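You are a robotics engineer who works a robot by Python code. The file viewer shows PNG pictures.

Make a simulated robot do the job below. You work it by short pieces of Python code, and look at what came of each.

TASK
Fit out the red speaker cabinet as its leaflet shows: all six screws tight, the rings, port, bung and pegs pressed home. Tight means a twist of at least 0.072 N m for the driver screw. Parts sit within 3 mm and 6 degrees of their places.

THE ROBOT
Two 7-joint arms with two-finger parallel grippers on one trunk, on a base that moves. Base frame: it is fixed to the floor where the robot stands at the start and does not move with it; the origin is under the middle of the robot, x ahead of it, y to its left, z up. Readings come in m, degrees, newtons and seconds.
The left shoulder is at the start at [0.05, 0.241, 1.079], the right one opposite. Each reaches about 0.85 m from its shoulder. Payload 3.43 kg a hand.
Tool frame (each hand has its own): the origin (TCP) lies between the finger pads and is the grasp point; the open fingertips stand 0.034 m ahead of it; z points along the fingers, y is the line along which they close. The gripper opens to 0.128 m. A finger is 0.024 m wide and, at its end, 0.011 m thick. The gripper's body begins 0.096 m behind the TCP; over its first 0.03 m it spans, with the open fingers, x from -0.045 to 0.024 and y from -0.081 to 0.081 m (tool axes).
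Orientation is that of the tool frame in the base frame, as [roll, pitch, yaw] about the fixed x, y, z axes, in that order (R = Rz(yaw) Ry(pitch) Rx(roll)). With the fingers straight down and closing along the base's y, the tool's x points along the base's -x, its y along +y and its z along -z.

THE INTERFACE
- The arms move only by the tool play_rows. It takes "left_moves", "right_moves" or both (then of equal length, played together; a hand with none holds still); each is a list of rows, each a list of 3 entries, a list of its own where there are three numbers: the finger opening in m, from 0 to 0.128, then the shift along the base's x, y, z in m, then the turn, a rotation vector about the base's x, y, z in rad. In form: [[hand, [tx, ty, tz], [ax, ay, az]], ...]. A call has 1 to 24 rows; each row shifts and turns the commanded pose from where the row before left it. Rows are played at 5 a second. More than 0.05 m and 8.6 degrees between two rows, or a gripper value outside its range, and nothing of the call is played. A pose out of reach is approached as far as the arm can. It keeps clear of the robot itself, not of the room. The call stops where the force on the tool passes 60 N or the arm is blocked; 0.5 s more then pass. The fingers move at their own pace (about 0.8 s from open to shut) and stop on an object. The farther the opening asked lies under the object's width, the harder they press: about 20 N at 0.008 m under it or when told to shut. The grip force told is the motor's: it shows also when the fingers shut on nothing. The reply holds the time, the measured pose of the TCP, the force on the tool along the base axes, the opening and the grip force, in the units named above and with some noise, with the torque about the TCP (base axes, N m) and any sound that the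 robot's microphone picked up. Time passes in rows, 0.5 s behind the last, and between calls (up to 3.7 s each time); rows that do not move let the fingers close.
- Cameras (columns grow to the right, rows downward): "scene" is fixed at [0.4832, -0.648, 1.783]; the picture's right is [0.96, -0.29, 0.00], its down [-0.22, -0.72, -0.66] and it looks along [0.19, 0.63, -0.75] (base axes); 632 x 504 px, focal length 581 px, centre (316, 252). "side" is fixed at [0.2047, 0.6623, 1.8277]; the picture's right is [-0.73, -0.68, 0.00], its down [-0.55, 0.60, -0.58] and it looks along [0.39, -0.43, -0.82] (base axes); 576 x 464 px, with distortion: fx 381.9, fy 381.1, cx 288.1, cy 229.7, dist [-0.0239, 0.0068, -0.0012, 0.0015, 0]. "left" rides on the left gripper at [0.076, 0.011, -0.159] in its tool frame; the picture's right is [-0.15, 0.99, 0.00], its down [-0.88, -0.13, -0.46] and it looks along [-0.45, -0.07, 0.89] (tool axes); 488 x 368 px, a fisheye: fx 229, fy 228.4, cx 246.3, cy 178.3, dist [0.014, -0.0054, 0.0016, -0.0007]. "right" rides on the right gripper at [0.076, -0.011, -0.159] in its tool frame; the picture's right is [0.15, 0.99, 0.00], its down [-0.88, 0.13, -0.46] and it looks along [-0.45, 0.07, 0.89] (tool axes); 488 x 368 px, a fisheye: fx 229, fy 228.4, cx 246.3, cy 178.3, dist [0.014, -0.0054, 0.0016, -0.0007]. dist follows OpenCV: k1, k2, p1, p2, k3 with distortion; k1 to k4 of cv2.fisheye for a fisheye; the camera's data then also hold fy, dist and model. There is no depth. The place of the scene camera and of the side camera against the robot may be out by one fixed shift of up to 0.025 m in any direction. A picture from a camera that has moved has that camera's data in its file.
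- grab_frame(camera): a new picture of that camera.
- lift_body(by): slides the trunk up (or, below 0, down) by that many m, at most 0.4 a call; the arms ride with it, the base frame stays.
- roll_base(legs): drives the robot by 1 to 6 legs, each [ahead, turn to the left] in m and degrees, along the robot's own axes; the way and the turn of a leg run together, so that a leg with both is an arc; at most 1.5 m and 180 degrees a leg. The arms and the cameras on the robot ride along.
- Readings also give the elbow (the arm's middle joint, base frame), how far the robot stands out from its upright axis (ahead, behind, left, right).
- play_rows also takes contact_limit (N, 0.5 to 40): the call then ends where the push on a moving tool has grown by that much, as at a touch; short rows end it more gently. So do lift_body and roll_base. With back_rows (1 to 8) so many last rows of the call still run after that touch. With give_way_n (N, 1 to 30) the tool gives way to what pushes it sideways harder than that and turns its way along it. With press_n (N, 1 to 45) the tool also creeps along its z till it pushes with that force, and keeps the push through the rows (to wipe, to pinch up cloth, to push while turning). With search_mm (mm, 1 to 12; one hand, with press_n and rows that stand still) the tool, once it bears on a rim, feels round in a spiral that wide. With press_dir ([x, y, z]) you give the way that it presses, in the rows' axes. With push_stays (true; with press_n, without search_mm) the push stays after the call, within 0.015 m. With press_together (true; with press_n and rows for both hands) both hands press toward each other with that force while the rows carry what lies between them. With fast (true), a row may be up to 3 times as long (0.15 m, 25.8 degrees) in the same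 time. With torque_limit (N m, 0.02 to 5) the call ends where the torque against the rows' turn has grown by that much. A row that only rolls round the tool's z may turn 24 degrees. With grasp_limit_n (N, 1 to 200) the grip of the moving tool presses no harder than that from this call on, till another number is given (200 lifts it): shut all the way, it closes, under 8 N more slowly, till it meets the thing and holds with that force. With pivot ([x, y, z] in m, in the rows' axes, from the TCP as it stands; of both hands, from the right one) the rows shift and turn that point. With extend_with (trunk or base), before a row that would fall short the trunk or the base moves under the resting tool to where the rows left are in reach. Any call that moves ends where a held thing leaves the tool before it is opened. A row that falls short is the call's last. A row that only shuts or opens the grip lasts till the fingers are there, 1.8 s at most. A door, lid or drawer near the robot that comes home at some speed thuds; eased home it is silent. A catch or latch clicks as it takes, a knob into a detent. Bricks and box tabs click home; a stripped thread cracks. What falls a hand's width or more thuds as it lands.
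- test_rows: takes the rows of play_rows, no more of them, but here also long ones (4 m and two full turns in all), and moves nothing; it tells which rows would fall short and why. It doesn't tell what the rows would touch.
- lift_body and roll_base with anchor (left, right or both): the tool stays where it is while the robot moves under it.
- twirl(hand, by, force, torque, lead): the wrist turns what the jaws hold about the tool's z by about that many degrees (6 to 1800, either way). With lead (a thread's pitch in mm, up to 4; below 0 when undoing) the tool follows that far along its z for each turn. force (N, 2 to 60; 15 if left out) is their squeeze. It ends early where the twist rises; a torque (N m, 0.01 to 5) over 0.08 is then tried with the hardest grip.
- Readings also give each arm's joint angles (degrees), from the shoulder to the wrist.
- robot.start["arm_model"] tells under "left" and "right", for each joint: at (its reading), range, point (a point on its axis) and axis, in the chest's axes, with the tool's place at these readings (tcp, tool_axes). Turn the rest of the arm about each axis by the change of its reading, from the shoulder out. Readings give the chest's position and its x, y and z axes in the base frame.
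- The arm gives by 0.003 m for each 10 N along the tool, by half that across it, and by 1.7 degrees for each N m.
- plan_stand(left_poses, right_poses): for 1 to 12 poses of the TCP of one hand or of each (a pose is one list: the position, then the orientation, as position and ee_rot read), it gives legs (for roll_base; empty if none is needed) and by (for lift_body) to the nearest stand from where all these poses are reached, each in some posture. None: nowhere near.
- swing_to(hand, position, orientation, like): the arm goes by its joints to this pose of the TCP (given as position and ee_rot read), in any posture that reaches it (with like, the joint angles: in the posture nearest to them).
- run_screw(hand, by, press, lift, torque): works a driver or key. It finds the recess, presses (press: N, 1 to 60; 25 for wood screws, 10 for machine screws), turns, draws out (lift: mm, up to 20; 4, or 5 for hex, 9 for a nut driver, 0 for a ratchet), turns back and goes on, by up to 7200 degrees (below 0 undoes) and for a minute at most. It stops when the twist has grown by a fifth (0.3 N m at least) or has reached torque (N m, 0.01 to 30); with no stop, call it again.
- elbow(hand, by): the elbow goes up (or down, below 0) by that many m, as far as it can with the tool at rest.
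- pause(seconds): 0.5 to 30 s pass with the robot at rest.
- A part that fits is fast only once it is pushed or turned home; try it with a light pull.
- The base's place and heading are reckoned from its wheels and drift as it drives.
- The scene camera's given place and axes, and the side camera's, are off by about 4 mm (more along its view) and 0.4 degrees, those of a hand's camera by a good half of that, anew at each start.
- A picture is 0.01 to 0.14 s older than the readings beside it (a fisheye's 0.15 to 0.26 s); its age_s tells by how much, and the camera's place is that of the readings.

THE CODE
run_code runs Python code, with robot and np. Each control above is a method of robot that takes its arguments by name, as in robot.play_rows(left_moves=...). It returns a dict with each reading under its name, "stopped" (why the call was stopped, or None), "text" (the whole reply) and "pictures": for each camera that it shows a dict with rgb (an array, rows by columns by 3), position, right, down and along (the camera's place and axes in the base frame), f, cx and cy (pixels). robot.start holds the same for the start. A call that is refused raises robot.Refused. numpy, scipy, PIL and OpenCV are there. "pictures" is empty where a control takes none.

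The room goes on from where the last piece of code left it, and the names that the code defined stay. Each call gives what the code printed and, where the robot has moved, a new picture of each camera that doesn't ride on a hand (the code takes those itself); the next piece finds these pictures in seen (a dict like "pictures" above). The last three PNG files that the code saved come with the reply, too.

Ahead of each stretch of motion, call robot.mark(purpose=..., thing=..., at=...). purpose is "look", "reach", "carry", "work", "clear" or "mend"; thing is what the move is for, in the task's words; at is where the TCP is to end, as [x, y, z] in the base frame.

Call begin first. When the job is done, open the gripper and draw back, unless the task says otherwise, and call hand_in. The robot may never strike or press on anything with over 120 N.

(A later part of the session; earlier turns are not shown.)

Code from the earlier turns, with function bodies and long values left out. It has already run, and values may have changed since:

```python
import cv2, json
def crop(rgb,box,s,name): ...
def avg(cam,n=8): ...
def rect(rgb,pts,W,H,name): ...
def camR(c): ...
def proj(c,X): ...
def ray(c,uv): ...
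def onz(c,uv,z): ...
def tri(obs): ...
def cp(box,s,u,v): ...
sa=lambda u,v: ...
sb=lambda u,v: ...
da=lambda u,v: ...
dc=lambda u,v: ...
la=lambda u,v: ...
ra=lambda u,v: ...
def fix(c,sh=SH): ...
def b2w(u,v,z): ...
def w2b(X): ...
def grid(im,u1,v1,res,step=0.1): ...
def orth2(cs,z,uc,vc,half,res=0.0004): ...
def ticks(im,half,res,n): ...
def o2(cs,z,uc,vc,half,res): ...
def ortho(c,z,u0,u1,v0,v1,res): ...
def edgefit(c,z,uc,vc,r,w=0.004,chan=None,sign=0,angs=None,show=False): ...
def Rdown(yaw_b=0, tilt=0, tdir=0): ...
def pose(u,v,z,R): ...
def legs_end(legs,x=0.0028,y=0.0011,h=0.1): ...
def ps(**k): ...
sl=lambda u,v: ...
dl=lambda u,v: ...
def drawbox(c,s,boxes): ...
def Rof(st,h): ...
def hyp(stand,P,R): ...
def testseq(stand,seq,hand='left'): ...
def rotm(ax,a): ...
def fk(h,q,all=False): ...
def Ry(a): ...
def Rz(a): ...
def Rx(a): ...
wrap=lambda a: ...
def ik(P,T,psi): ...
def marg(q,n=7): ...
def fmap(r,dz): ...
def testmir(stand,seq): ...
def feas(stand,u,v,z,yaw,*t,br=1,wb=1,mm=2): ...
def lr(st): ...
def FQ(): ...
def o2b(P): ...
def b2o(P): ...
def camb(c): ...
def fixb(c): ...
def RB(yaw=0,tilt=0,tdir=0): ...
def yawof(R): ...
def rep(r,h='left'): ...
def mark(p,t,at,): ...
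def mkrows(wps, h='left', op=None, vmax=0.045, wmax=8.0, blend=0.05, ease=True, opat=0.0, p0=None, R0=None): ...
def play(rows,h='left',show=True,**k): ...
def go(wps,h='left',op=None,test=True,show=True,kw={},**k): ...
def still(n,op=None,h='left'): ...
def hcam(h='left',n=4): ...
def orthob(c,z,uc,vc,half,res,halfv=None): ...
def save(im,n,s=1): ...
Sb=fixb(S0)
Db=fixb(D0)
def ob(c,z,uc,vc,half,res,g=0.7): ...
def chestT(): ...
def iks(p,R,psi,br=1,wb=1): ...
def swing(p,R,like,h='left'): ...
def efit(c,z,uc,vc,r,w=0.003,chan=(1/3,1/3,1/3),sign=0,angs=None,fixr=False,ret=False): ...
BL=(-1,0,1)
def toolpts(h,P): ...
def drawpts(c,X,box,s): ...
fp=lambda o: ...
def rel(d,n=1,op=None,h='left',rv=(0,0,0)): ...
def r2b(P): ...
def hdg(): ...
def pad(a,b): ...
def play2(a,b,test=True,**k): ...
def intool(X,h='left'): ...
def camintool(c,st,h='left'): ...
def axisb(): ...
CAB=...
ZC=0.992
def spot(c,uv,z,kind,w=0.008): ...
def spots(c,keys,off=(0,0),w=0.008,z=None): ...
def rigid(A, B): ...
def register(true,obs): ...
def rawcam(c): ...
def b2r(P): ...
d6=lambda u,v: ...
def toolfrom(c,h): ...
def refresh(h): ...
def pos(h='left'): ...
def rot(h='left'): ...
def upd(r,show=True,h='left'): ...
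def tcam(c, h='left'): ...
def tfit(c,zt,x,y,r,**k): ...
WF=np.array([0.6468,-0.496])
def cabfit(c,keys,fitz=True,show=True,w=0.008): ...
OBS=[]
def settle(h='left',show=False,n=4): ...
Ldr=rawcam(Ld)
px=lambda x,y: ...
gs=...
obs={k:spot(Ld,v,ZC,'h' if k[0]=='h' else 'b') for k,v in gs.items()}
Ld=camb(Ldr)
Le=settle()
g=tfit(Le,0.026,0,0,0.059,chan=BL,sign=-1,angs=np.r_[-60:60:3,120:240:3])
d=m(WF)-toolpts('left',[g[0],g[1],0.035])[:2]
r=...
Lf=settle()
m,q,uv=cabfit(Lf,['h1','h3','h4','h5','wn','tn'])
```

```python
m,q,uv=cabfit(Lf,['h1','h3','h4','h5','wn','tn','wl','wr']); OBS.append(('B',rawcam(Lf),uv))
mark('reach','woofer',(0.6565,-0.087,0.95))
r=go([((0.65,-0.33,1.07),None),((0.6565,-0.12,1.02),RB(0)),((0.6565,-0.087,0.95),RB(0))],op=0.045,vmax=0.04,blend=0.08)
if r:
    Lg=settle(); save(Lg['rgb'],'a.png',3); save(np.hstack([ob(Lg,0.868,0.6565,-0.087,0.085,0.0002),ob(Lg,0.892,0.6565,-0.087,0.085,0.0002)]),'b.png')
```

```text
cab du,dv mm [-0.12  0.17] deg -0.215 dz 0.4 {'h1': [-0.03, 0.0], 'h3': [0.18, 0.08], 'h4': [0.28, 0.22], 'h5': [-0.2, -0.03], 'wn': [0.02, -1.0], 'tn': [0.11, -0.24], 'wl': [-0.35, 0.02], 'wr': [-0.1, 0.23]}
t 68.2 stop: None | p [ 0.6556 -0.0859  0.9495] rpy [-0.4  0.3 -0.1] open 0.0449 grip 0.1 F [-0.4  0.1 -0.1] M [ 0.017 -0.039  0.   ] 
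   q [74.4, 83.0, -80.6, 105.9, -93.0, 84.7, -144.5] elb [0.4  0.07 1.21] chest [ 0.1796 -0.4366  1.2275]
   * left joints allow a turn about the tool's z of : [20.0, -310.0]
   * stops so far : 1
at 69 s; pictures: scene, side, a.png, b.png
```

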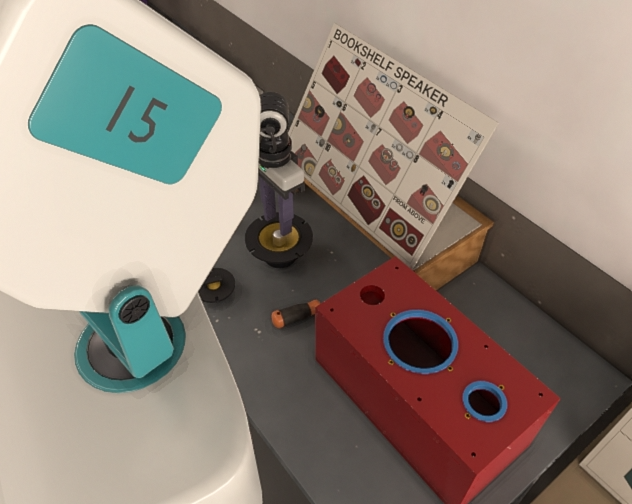

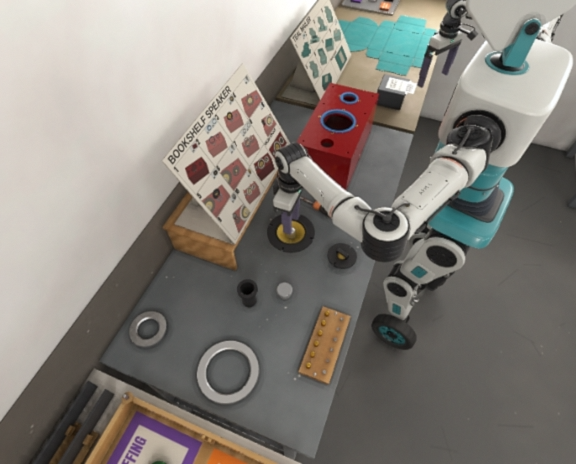

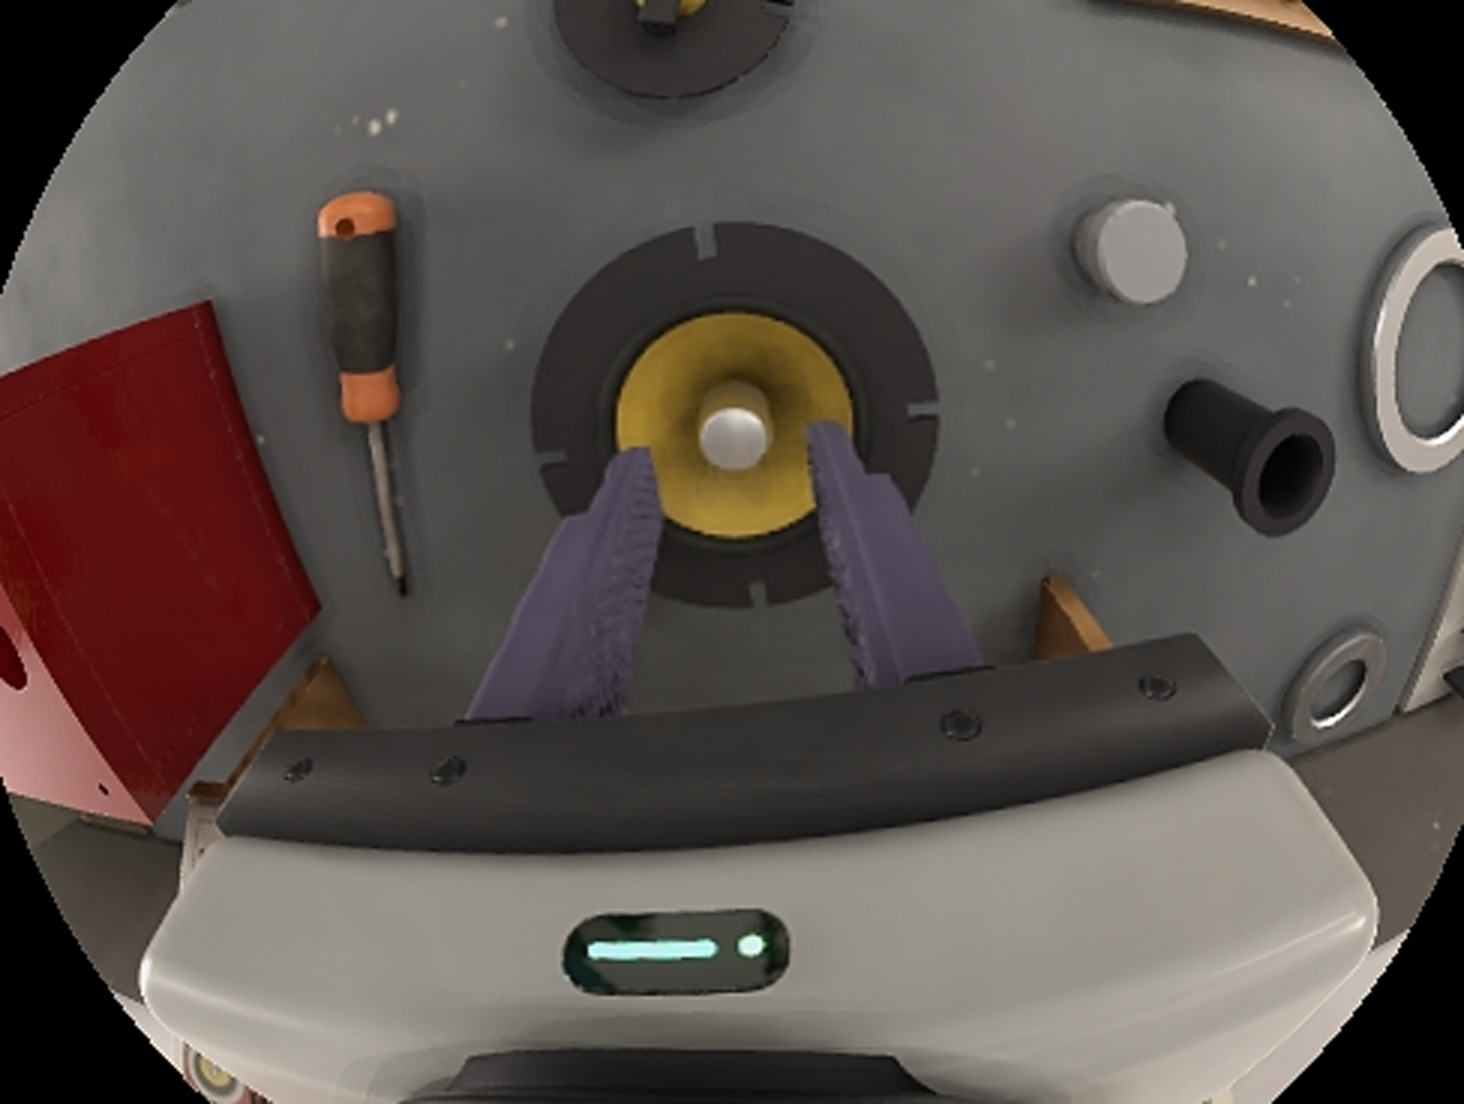

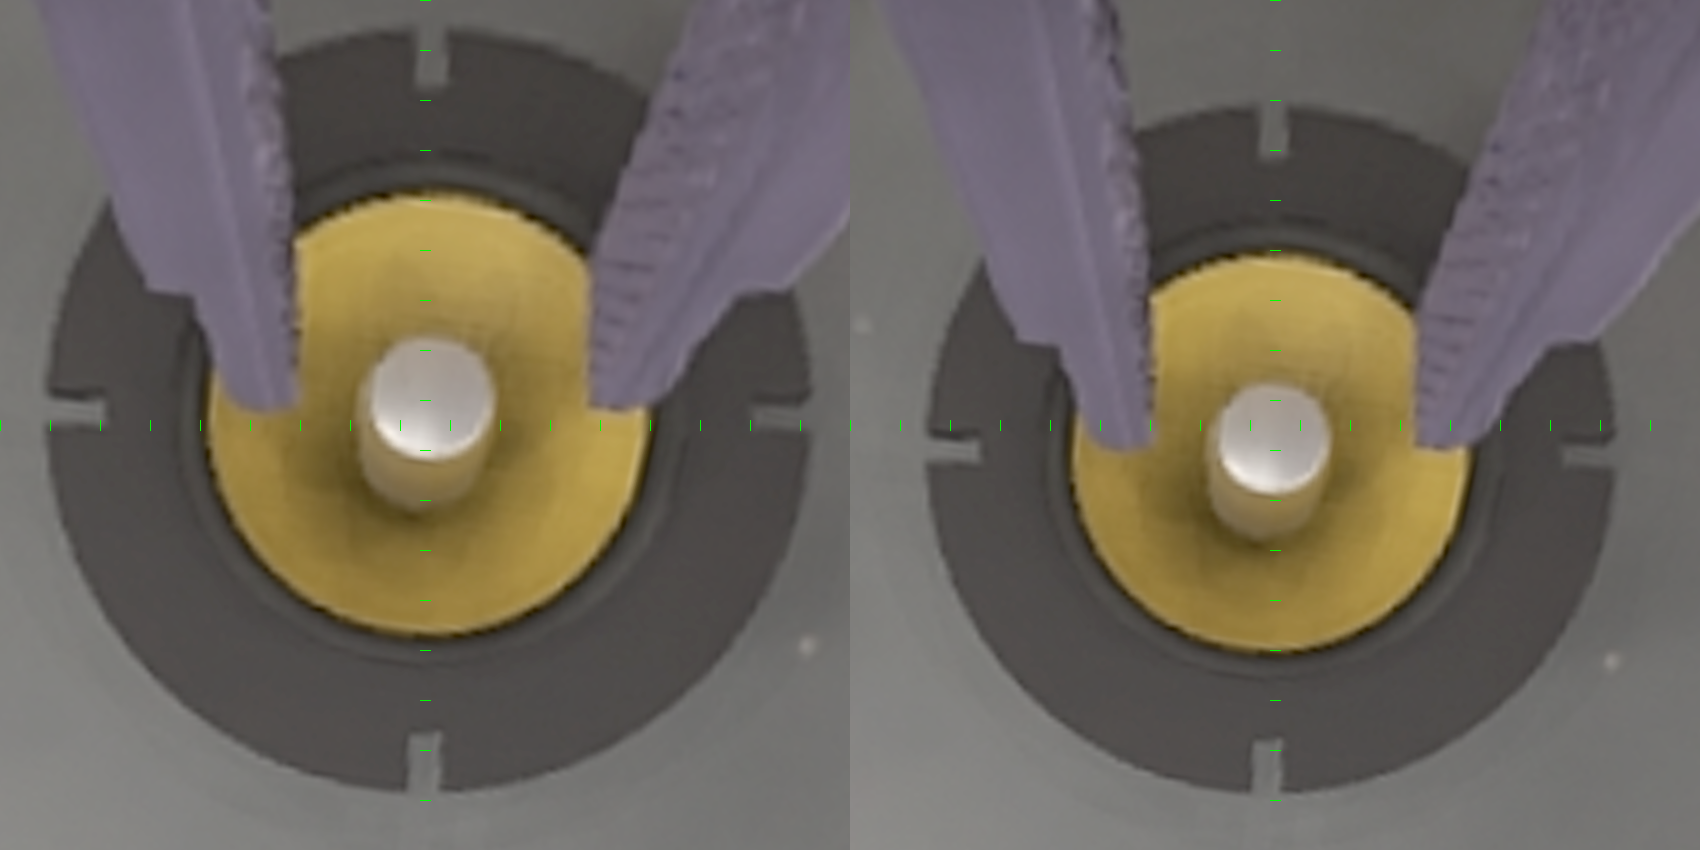

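```python
for z in (0.876,0.880,0.884):
    print(z,'hand',efit(Lg,z,0.657,-0.088,0.073,sign=1,angs=np.r_[-15:-6:2,6:15:2,62:84:2,96:172:2,188:264:2,276:298:2],w=0.005),'scene',efit(Sb,z,0.657,-0.087,0.072,sign=1,angs=np.r_[-80:-8:3,8:80:3,100:170:3],w=0.005),'side',efit(Db,z,0.657,-0.087,0.072,sign=1,w=0.005))
    print('   cone',efit(Lg,z,0.657,-0.088,0.042,chan=(1,0,-1),sign=-1,angs=np.r_[-30:30:2,100:260:2],w=0.005),efit(Sb,z,0.657,-0.087,0.042,chan=(1,0,-1),sign=-1,w=0.005),efit(Db,z,0.657,-0.087,0.042,chan=(1,0,-1),sign=-1,w=0.005))
for z in (0.89,0.894,0.898):
    print(z,'plug',efit(Lg,z,0.655,-0.087,0.011,chan=(-1,0,1),sign=-1),efit(Sb,z,0.657,-0.087,0.011,chan=(-1,0,1),sign=-1),efit(Db,z,0.657,-0.087,0.011,chan=(-1,0,1),sign=-1))
crop(Lf['rgb'],(410,60,488,160),12,'a.png'); crop(Lg['rgb'],(200,95,290,190),12,'b.png')
```

```text
0.876 hand [  0.6569  -0.0871   0.0741   0.0981 107.    ] scene [ 0.6601 -0.0815  0.0721  0.276  72.    ] side [ 0.6589 -0.0906  0.0737  0.5093 90.    ]
   cone [  0.656   -0.0869   0.0423   0.051  110.    ] [ 0.6591 -0.0829  0.0419  0.1128 90.    ] [ 0.6589 -0.0906  0.0423  0.1482 90.    ]
0.88 hand [  0.6556  -0.0869   0.0729   0.0986 107.    ] scene [ 0.6581 -0.0846  0.0718  0.2728 72.    ] side [ 0.6579 -0.088   0.0734  0.5071 90.    ]
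   cone [  0.6547  -0.0867   0.0416   0.0518 110.    ] [ 0.6571 -0.086   0.0417  0.1244 90.    ] [ 0.6579 -0.088   0.0421  0.1495 90.    ]
0.884 hand [  0.6543  -0.0866   0.0716   0.0988 107.    ] scene [ 0.656  -0.0877  0.0715  0.2891 72.    ] side [ 0.6569 -0.0853  0.0731  0.5063 90.    ]
   cone [  0.6534  -0.0864   0.0409   0.052  110.    ] [ 0.6551 -0.0891  0.0416  0.1072 90.    ] [ 0.6569 -0.0854  0.0419  0.1498 90.    ]
0.89 plug [ 0.6548 -0.0865  0.0111  0.1005 90.    ] [ 0.6564 -0.0865  0.0119  0.1967 90.    ] [ 0.6566 -0.0886  0.0116  0.156  90.    ]
0.894 plug [ 0.6535 -0.0863  0.0109  0.0997 90.    ] [ 0.6543 -0.0897  0.0118  0.1885 90.    ] [ 0.6556 -0.086   0.0115  0.1505 90.    ]
0.898 plug [ 0.6521 -0.086   0.0107  0.097  90.    ] [ 0.6523 -0.0929  0.0118  0.1834 90.    ] [ 0.6546 -0.0833  0.0115  0.1532 90.    ]
at 69 s; pictures: a.png, b.png
```

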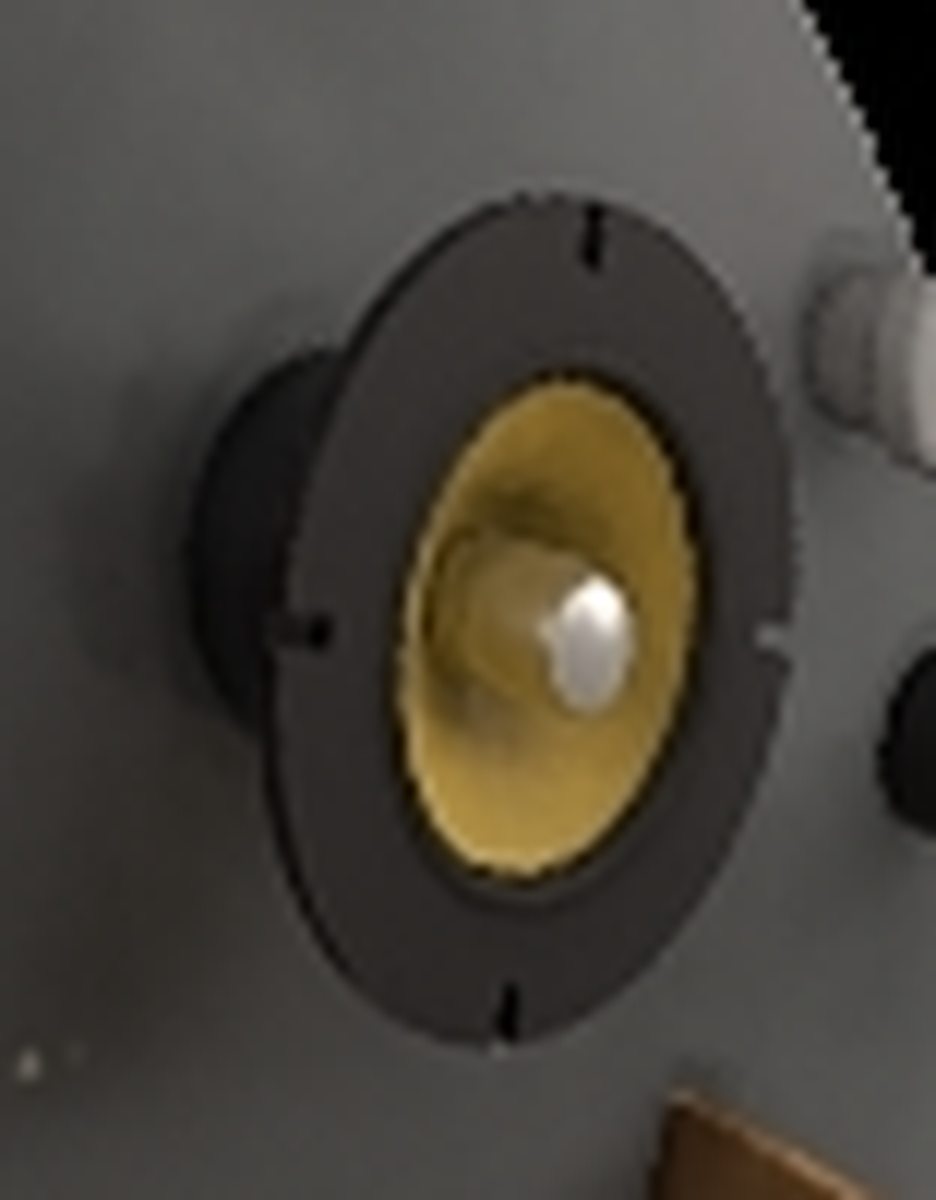

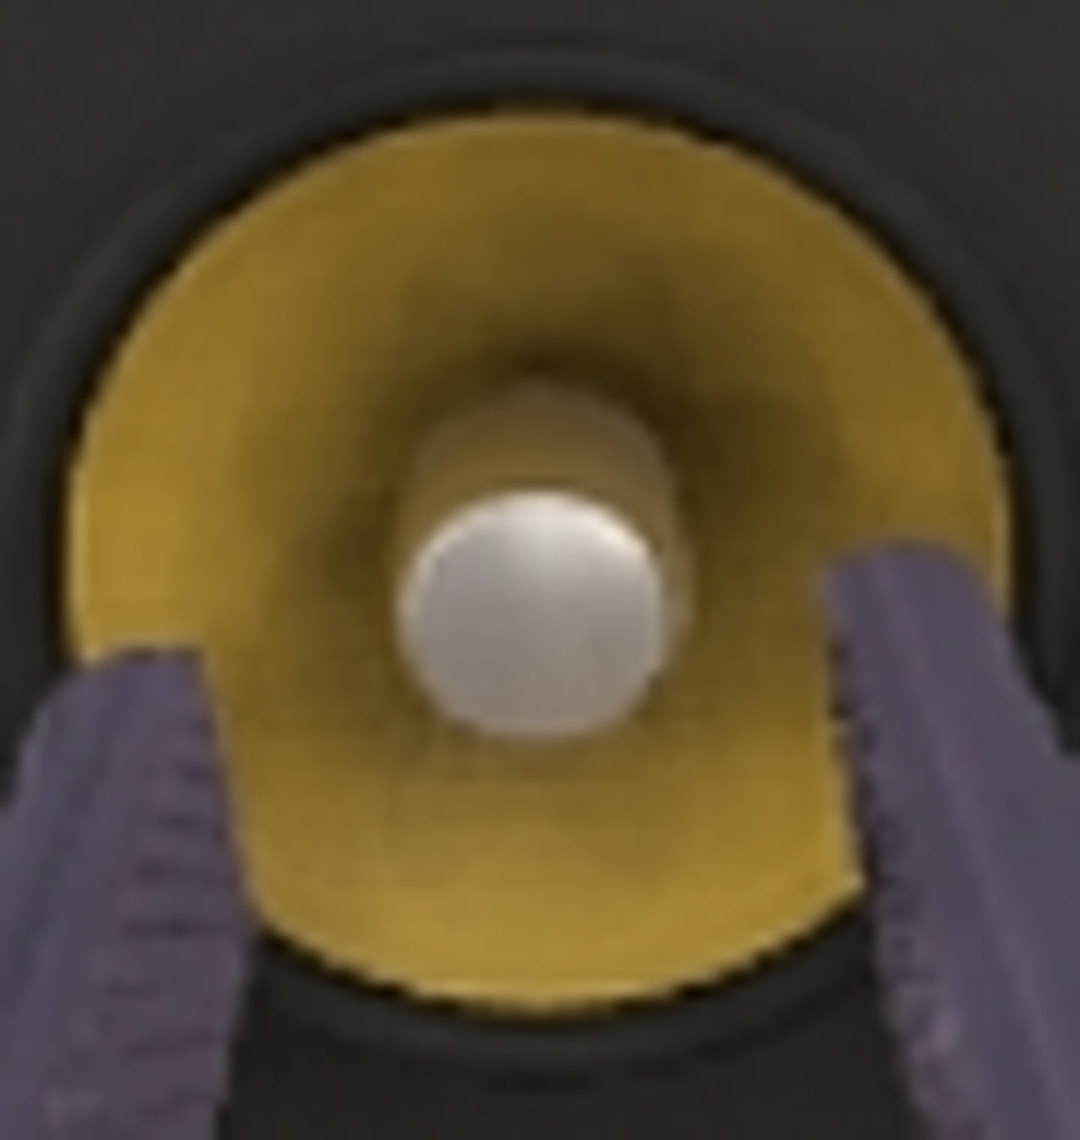

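```python
mark('reach','woofer',(0.655,-0.0867,0.907))
r=go([((0.655,-0.0867,0.925),RB(0))],op=0.033,vmax=0.02)
d=np.array([0.655,-0.0867,0.9065])-pos()
r=play(rel(d,4),contact_limit=3)
if not r['stopped']:
    r=play(still(2,op=0.0),grasp_limit_n=35)
    r=play(still(2,op=0.008))
Lh=hcam(); save(Lh['rgb'],'a.png',3)
```

```text
t 69.6 stop: None | p [ 0.6566 -0.0876  0.9271] rpy [0.2 0.  0.1] open 0.0331 grip 0.0 F [-0.6  0.6  0.4] M [ 0.007  0.019 -0.01 ] 
   q [71.7, 82.2, -82.0, 105.5, -95.2, 81.0, -143.8] elb [0.41 0.07 1.21] chest [ 0.1796 -0.4367  1.2275]
   * left joints allow a turn about the tool's z of : [20.0, -310.0]
   * stops so far : 1
t 70.8 stop: None | p [ 0.6541 -0.0864  0.9055] rpy [ 0.2 -0.  -0.1] open 0.0331 grip 0.2 F [-0.5 -0.2  0.3] M [-0.019  0.007  0.01 ] 
   q [69.5, 81.7, -83.2, 104.7, -96.5, 77.8, -143.8] elb [0.41 0.07 1.21] chest [ 0.1797 -0.4367  1.2275]
   * left joints allow a turn about the tool's z of : [20.0, -310.0]
   * stops so far : 1
t 71.8 stop: None | p [ 0.6537 -0.0866  0.9054] rpy [ 0.3  0.  -0.1] open 0.0261 grip 19.8 F [0.4 1.7 0.4] M [ 0.032 -0.002 -0.02 ] 
   q [69.5, 81.7, -83.2, 104.9, -96.6, 77.8, -143.6] elb [0.41 0.07 1.21] chest [ 0.1796 -0.4367  1.2275]
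   * left_mean force : [0.03, 0.54, -0.16]
   * right_mean force : [0.28, -0.27, 0.13]
   * left joints allow a turn about the tool's z of : [20.0, -310.0]
   * stops so far : 1
t 72.3 stop: None | p [ 0.6536 -0.0866  0.9054] rpy [ 0.3  0.  -0.1] open 0.0261 grip 19.7 F [-0.1  1.6  0.2] M [ 0.03   0.021 -0.02 ] 
   q [69.5, 81.7, -83.2, 104.9, -96.6, 77.8, -143.6] elb [0.41 0.07 1.21] chest [ 0.1796 -0.4366  1.2275]
   * left_mean force : [-0.36, 0.78, 0.06]
   * right_mean force : [-0.1, -0.52, 0.16]
   * left joints allow a turn about the tool's z of : [20.0, -310.0]
   * stops so far : 1
at 72 s; pictures: scene, side, a.png
```

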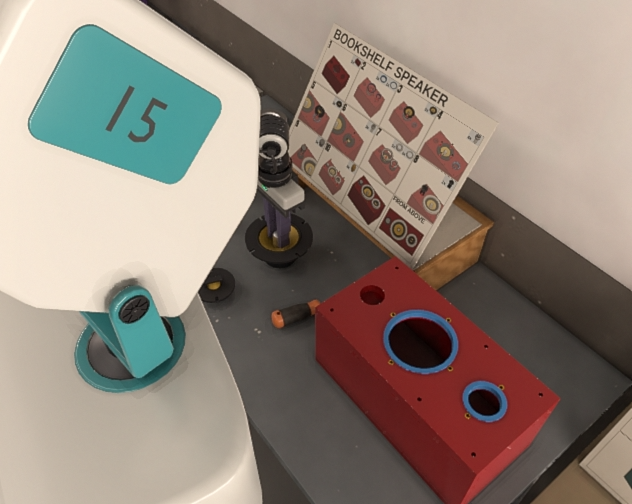

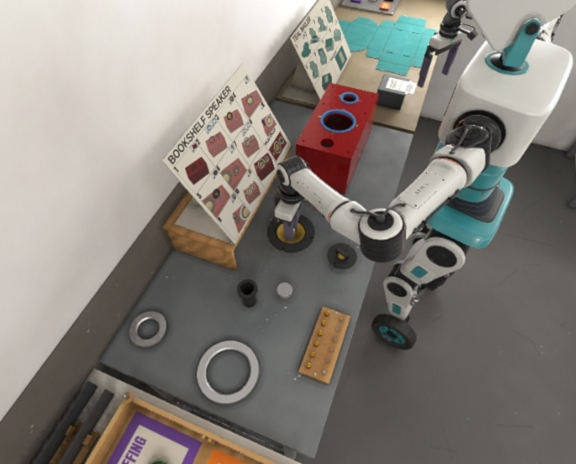

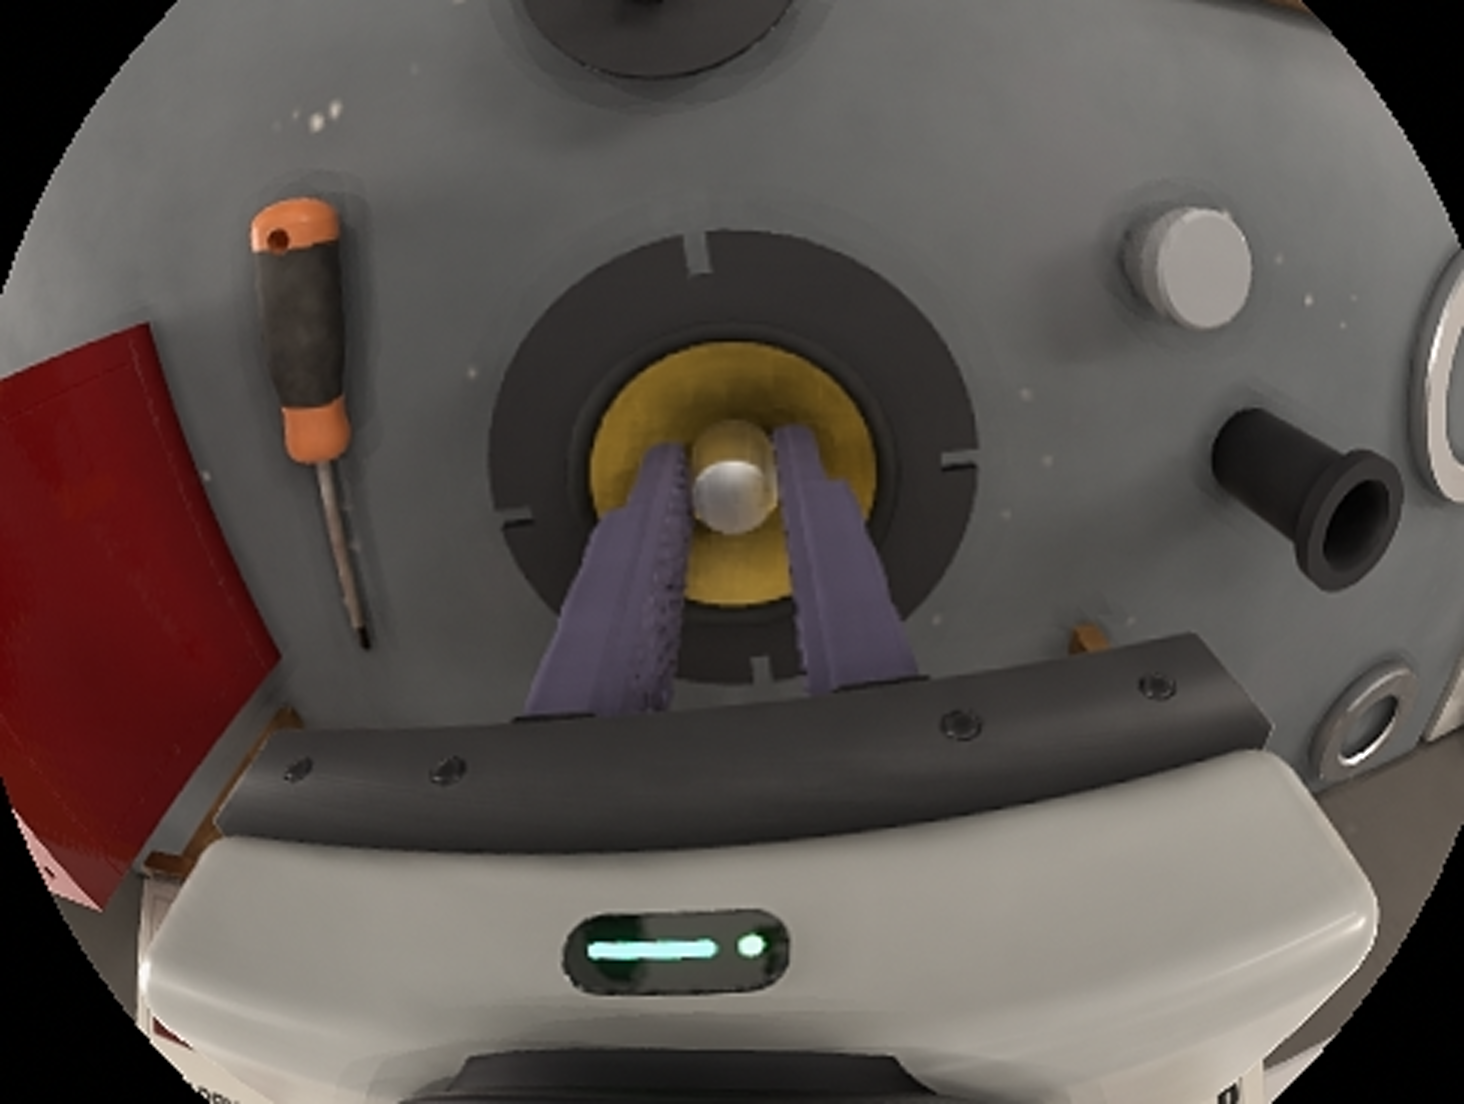

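```python
WA=np.r_[-12:-5:2,6:12:2,55:84:2,96:172:2,188:264:2,276:305:2]
def wfit(c): 
    return tfit(c,0.0235,0,0,0.072,sign=0,angs=180-WA,w=0.004),tfit(c,0.025,0,0,0.0415,chan=(1,0,-1),sign=-1,angs=180-np.r_[-20:20:2,100:260:2])
print(wfit(Lh))
mark('carry','woofer',(0.654,-0.087,0.95))
r=go([((0.654,-0.088,0.95),None)],vmax=0.015)
Li=settle(show=True); print(wfit(Li))
```

```text
(array([ -0.0021,  -0.0002,   0.0729,   0.0986, 112.    ]), array([ -0.0014,  -0.0001,   0.0418,   0.0508, 100.    ]))
t 73.6 stop: None | p [ 0.6544 -0.0882  0.9505] rpy [ 0.2  0.1 -0.2] open 0.0261 grip 19.5 F [ 1.1 -0.7 -8.1] M [-0.041  0.005 -0.05 ] 
   q [73.0, 83.0, -79.2, 106.6, -93.8, 84.9, -143.7] elb [0.4  0.07 1.21] chest [ 0.1802 -0.4363  1.2274]
   * left joints allow a turn about the tool's z of : [20.0, -310.0]
   * stops so far : 1
t 74.1 stop: None | p [ 0.6541 -0.0881  0.9502] rpy [ 0.2  0.1 -0.2] open 0.0261 grip 19.9 F [-0.8 -0.6 -8.2] M [-0.022 -0.002 -0.01 ] 
   q [73.0, 83.0, -79.3, 106.7, -93.8, 84.8, -143.7] elb [0.4  0.07 1.21] chest [ 0.1801 -0.4363  1.2274]
   * left_mean force : [-0.3, 0.55, -8.45]
   * right_mean force : [0.2, 0.13, -0.07]
   * stops so far : 1
(array([ -0.0021,  -0.0002,   0.073 ,   0.0994, 112.    ]), array([ -0.0014,  -0.0001,   0.0418,   0.0519, 100.    ]))
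at 74 s; pictures: scene, side
```

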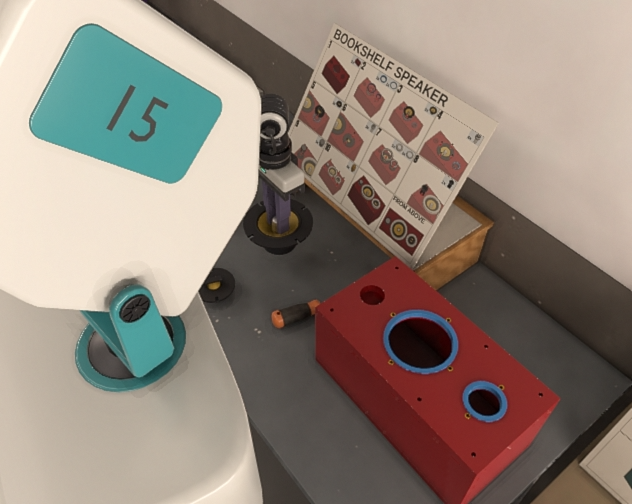

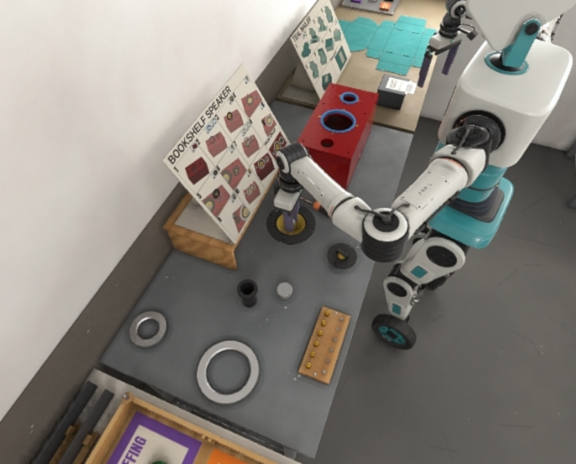

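```python
mark('carry','woofer',(0.645,-0.496,1.098))
r=go([((0.652,-0.17,1.11),None),((0.645,-0.47,1.115),RB(0)),((0.645,-0.496,1.098),RB(0))],vmax=0.026,blend=0.08)
Lj=settle(show=False); print(wfit(Lj)); save(Lj['rgb'],'a.png',3)
save(ticks(cv2.convertScaleAbs((orthob(tcam(Lj),0.0245,-0.002,0,0.085,0.0002)/255.)**.6*255),0.085,0.0002,1),'b.png')
```

```text
t 79.3 stop: None | p [ 0.6454 -0.496   1.0961] rpy [ 0.  -0.3 -0. ] open 0.0261 grip 20.1 F [ 0.1  0.3 -8.9] M [ 0.015  0.037 -0.01 ] 
   q [100.3, 17.6, -84.1, 86.2, -80.9, 99.6, -97.5] elb [ 0.58 -0.2   1.28] chest [ 0.1798 -0.4361  1.2235]
   * left joints allow a turn about the tool's z of : [70.0, -300.0]
   * stops so far : 1
(array([ -0.0022,  -0.0003,   0.0729,   0.1028, 110.    ]), array([ -0.0014,  -0.0001,   0.0418,   0.0526, 100.    ]))
at 80 s; pictures: scene, side, a.png, b.png
```

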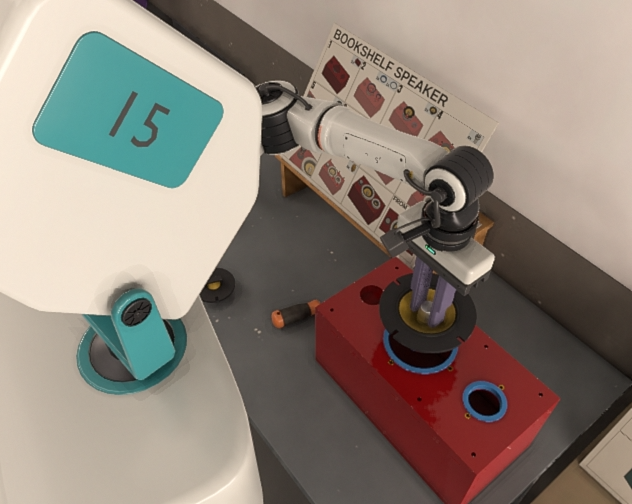

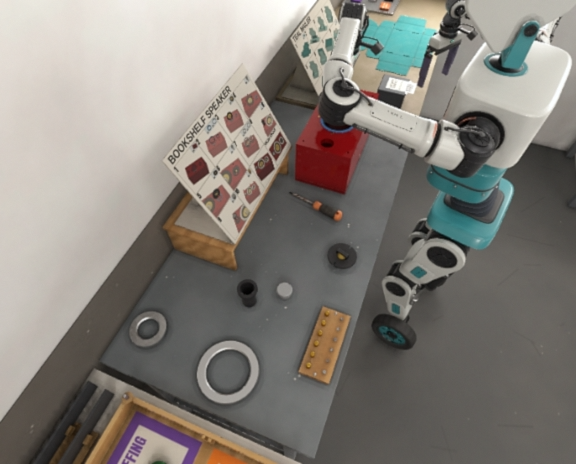

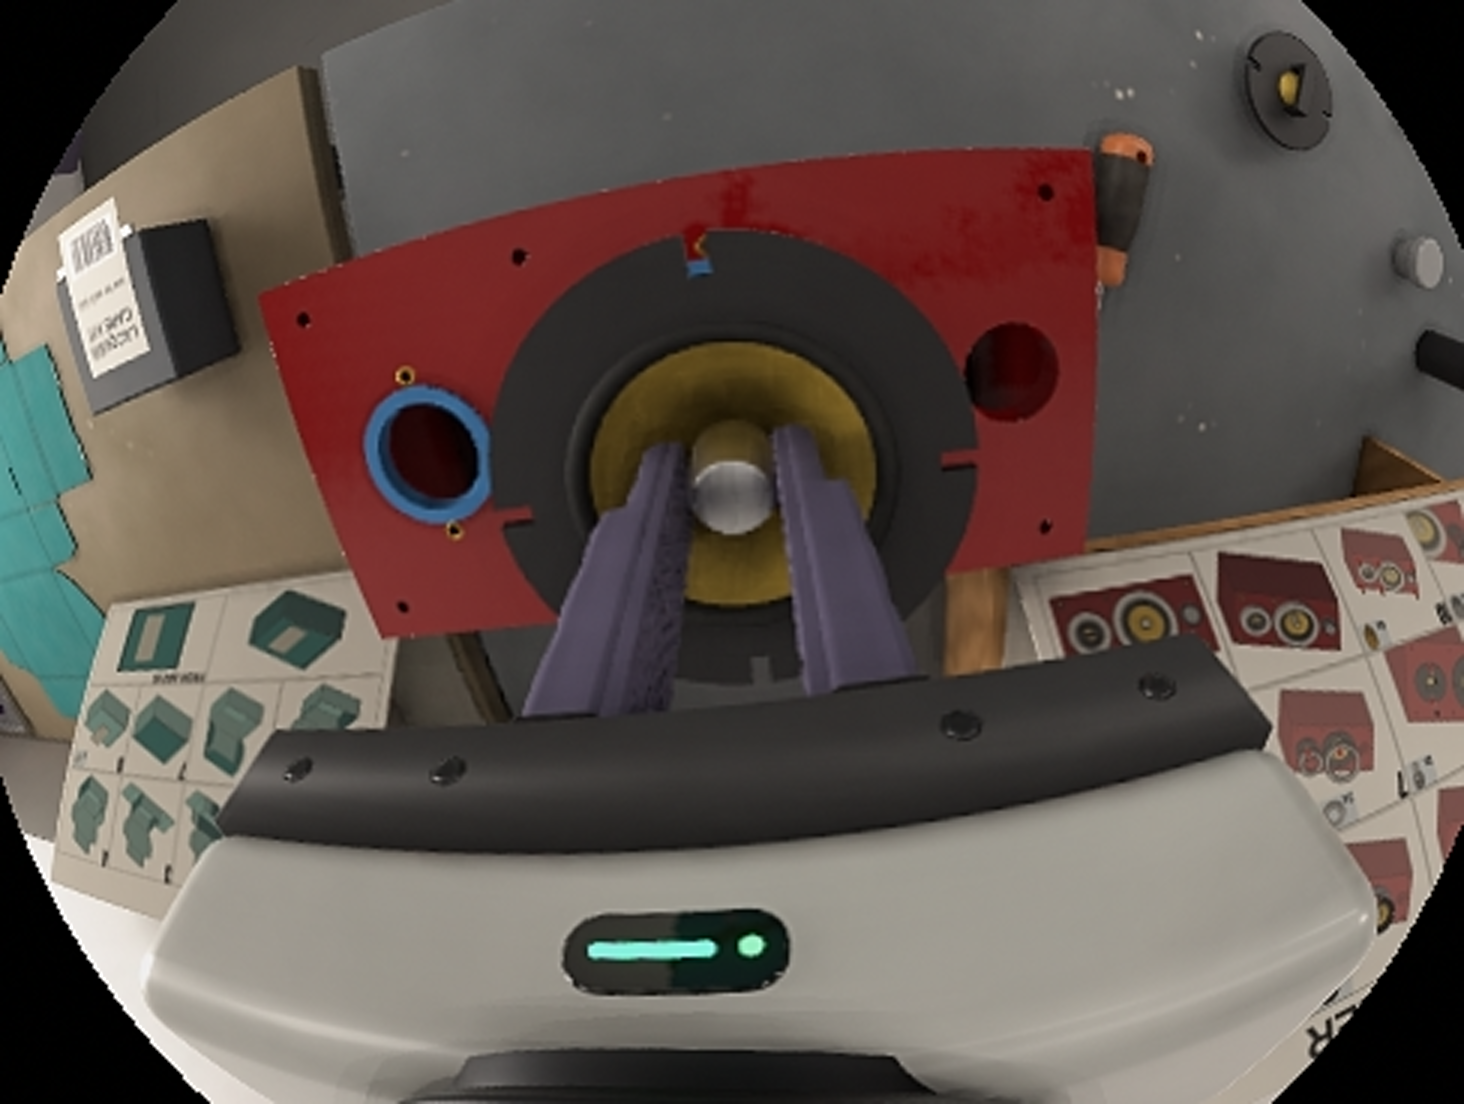

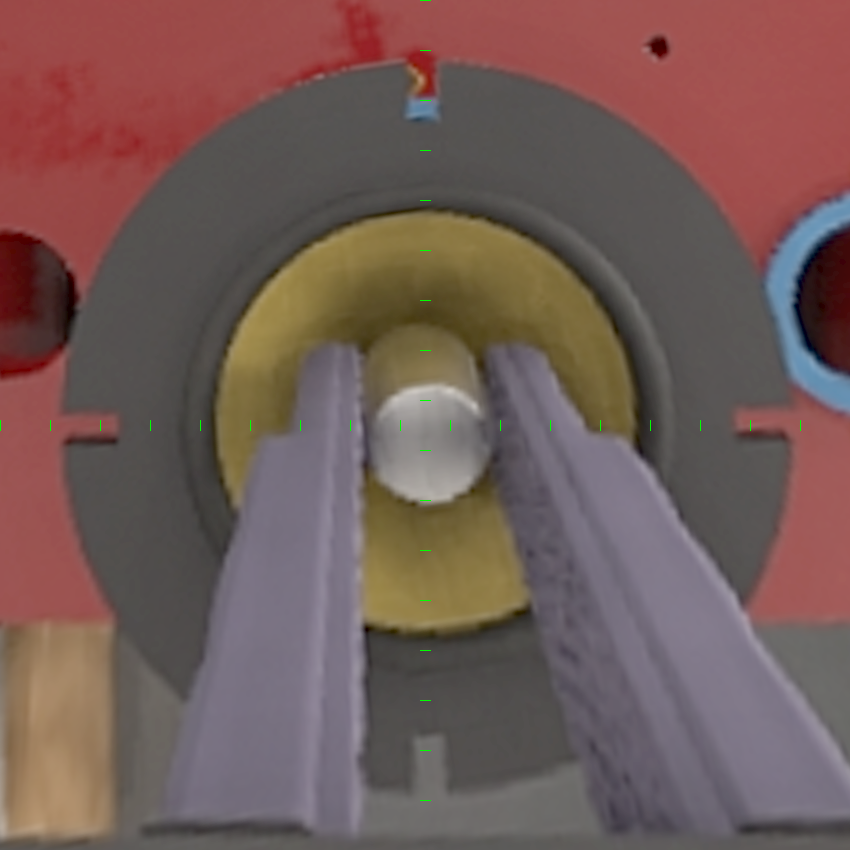

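```python
m,q,uv=cabfit(Lj,['h1','h2','h3','h5','h6','tn']); OBS.append(('B',rawcam(Lj),uv))
d=m(WF)-toolpts('left',[-0.0016,-0.0002,0.04])[:2]; dy=np.degrees(q[2])+0.57-yawof(rot())[2]; print(d,dy,yawof(rot()))
mark('carry','woofer',(0.645,-0.496,1.021))
r=play(rel((d[0],d[1],-0.010),2,rv=(0,0,dy))+rel((0,0,-0.052),12),contact_limit=3)
Lk=settle(show=True); save(Lk['rgb'],'a.png',3)
m,q,uv=cabfit(Lk,['h1','h3','h5','tn']); print(m(WF),toolpts('left',[-0.0016,-0.0002,0.0225]),wfit(Lk))
```

```text
cab du,dv mm [-0.67 -1.23] deg -0.213 dz 0.82 {'h1': [-0.07, -0.01], 'h2': [0.03, -0.0], 'h3': [0.09, 0.0], 'h5': [-0.28, -0.08], 'h6': [-0.06, -0.03], 'tn': [0.19, 0.16]}
[-0.0009 -0.0011] 0.3920505562601844 [ 0.0131 -0.2945 -0.0355]
t 83.0 stop: None | p [ 0.644  -0.496   1.0366] rpy [ 0.1 -0.2  0.4] open 0.0261 grip 19.8 F [ 0.2  0.8 -8.7] M [-0.022 -0.002 -0.01 ] 
   q [94.7, 18.5, -87.4, 89.3, -85.7, 94.2, -95.8] elb [ 0.59 -0.2   1.25] chest [ 0.1798 -0.4361  1.2235]
   * left joints allow a turn about the tool's z of : [70.0, -270.0]
   * stops so far : 1
t 83.5 stop: None | p [ 0.6441 -0.496   1.0367] rpy [ 0.1 -0.1  0.5] open 0.0261 grip 20.1 F [ 0.3 -0.  -8.7] M [-0.02  -0.024 -0.01 ] 
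   q [94.7, 18.5, -87.4, 89.2, -85.7, 94.2, -95.9] elb [ 0.59 -0.2   1.25] chest [ 0.1797 -0.4362  1.2235]
   * left_mean force : [-0.03, -0.19, -7.99]
   * right_mean force : [0.02, 0.16, -0.24]
   * stops so far : 1
cab du,dv mm [-0.69 -0.57] deg -0.187 dz 1.18 {'h1': [-0.03, 0.0], 'h3': [0.05, -0.03], 'h5': [-0.07, -0.02], 'tn': [0.02, 0.05]}
[ 0.6462 -0.4966] [ 0.6457 -0.4962  1.0142] (array([ -0.0022,  -0.0016,   0.0742,   0.5971, 111.    ]), array([ -0.0014,  -0.    ,   0.0418,   0.0516, 100.    ]))
at 84 s; pictures: scene, side, a.png
```

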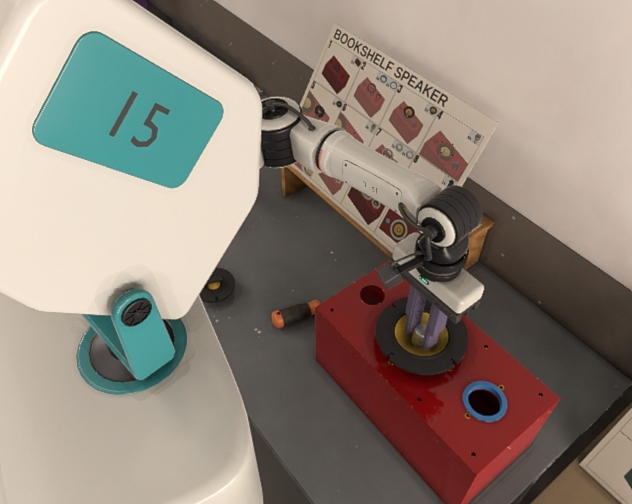

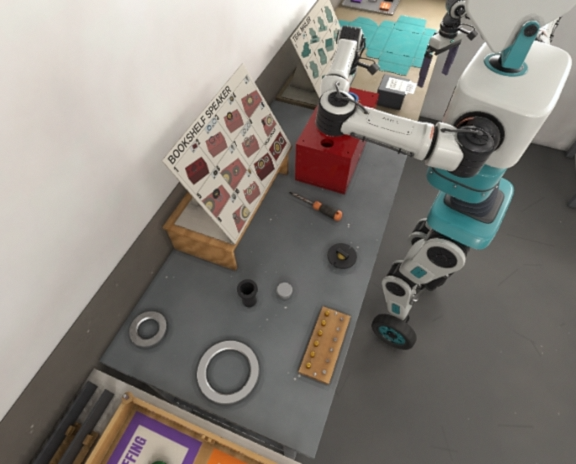

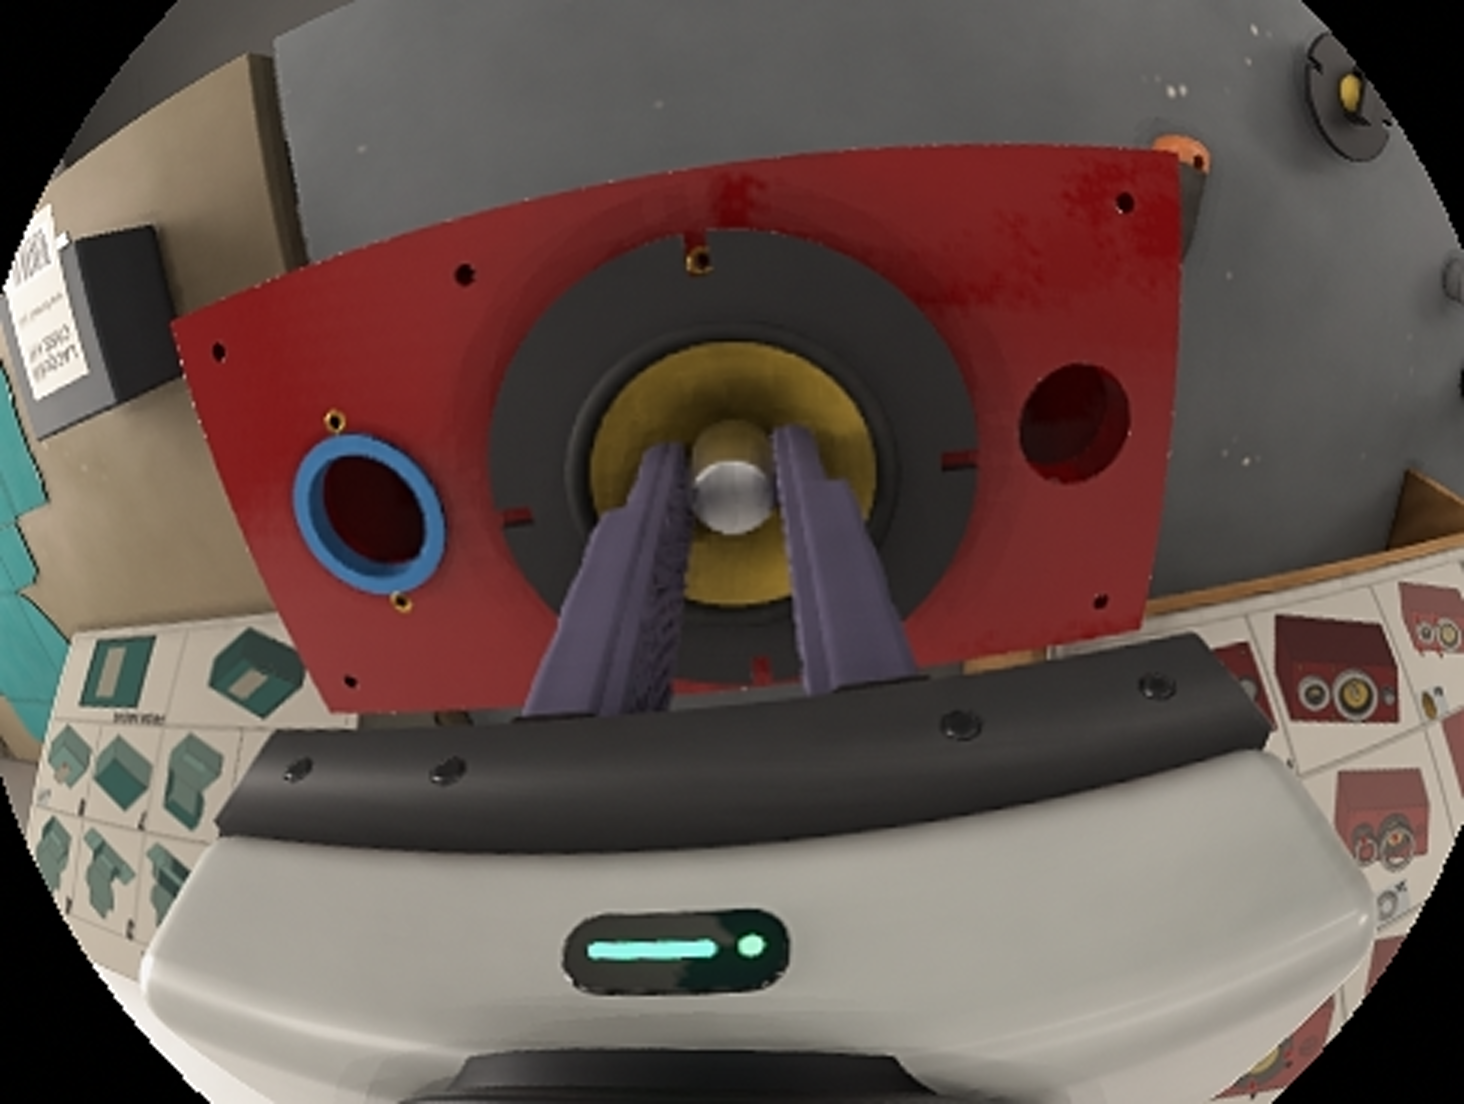

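```python
mark('carry','woofer',(0.6445,-0.4964,1.021))
r=play(rel((0.0005,-0.0004,-0.008),3)+rel((0,0,-0.014),12),contact_limit=10)
Ll=settle(show=True); save(Ll['rgb'],'a.png',3)
m,q,uv=cabfit(Ll,['h1','h3','h5','tn']); print(m(WF),toolpts('left',[-0.0016,-0.0002,0.0225]),wfit(Ll))
def slotview(c,m,keys,z,half=0.012,res=0.00006):
    ims=[]
    for k in keys:
        p=m(CAB[k]); im=cv2.convertScaleAbs((orthob(c,z,p[0],p[1],half,res)/255.)**.6*255); n=im.shape[0]
        cv2.circle(im,(n//2,n//2),int(0.002/res),(0,255,0),1); ims.append(im)
    return np.hstack(ims)
save(np.vstack([slotview(Ll,m,['wn','wl','wf','wr'],z) for z in (ZC+q[3],ZC+q[3]+0.006)]),'b.png')
```

```text
t 87.1 stop: stopped in row 15 (left hand): the force on the tool changed by as much as was asked; the commanded pose now lies on the row's line, as far along as the tool got | p [ 0.6441 -0.4981  1.0189] rpy [ 0.1 -0.2  0.5] open 0.0261 grip 19.7 F [-0.5 -0.9 -7.1] M [-0.025 -0.065 -0.02 ] 
   q [93.2, 18.4, -88.8, 89.2, -87.2, 92.2, -96.0] elb [ 0.59 -0.2   1.24] chest [ 0.1803 -0.4364  1.2261]
   * left joints allow a turn about the tool's z of : [70.0, -270.0]
   * stops so far : 1
   * stopped in row 15 (left hand) : the force on the tool changed by as much as was asked; the commanded pose now lies on the row's line, as far along as the tool got
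t 87.6 stop: None | p [ 0.6438 -0.4974  1.0189] rpy [ 0.1 -0.2  0.6] open 0.0261 grip 19.6 F [ 0.5 -0.3 -8.3] M [-0.041  0.005  0.   ] 
   q [93.2, 18.6, -88.8, 89.4, -87.2, 92.2, -95.8] elb [ 0.59 -0.2   1.24] chest [ 0.1804 -0.4364  1.2262]
   * left_mean force : [0.11, -0.88, -7.41]
   * right_mean force : [0.12, 0.25, -0.18]
   * stops so far : 1
cab du,dv mm [-1.35 -1.02] deg -0.0 dz 0.03 {'h1': [-0.02, -0.0], 'h3': [0.09, 0.04], 'h5': [-0.1, 0.1], 'tn': [-0.01, -0.15]}
[ 0.6454 -0.497 ] [ 0.6455 -0.4975  0.9964] (array([ -0.0018,  -0.0002,   0.073 ,   0.7907, 101.    ]), array([ -0.0014,  -0.    ,   0.0417,   0.052 , 100.    ]))
at 88 s; pictures: scene, side, a.png, b.png
```

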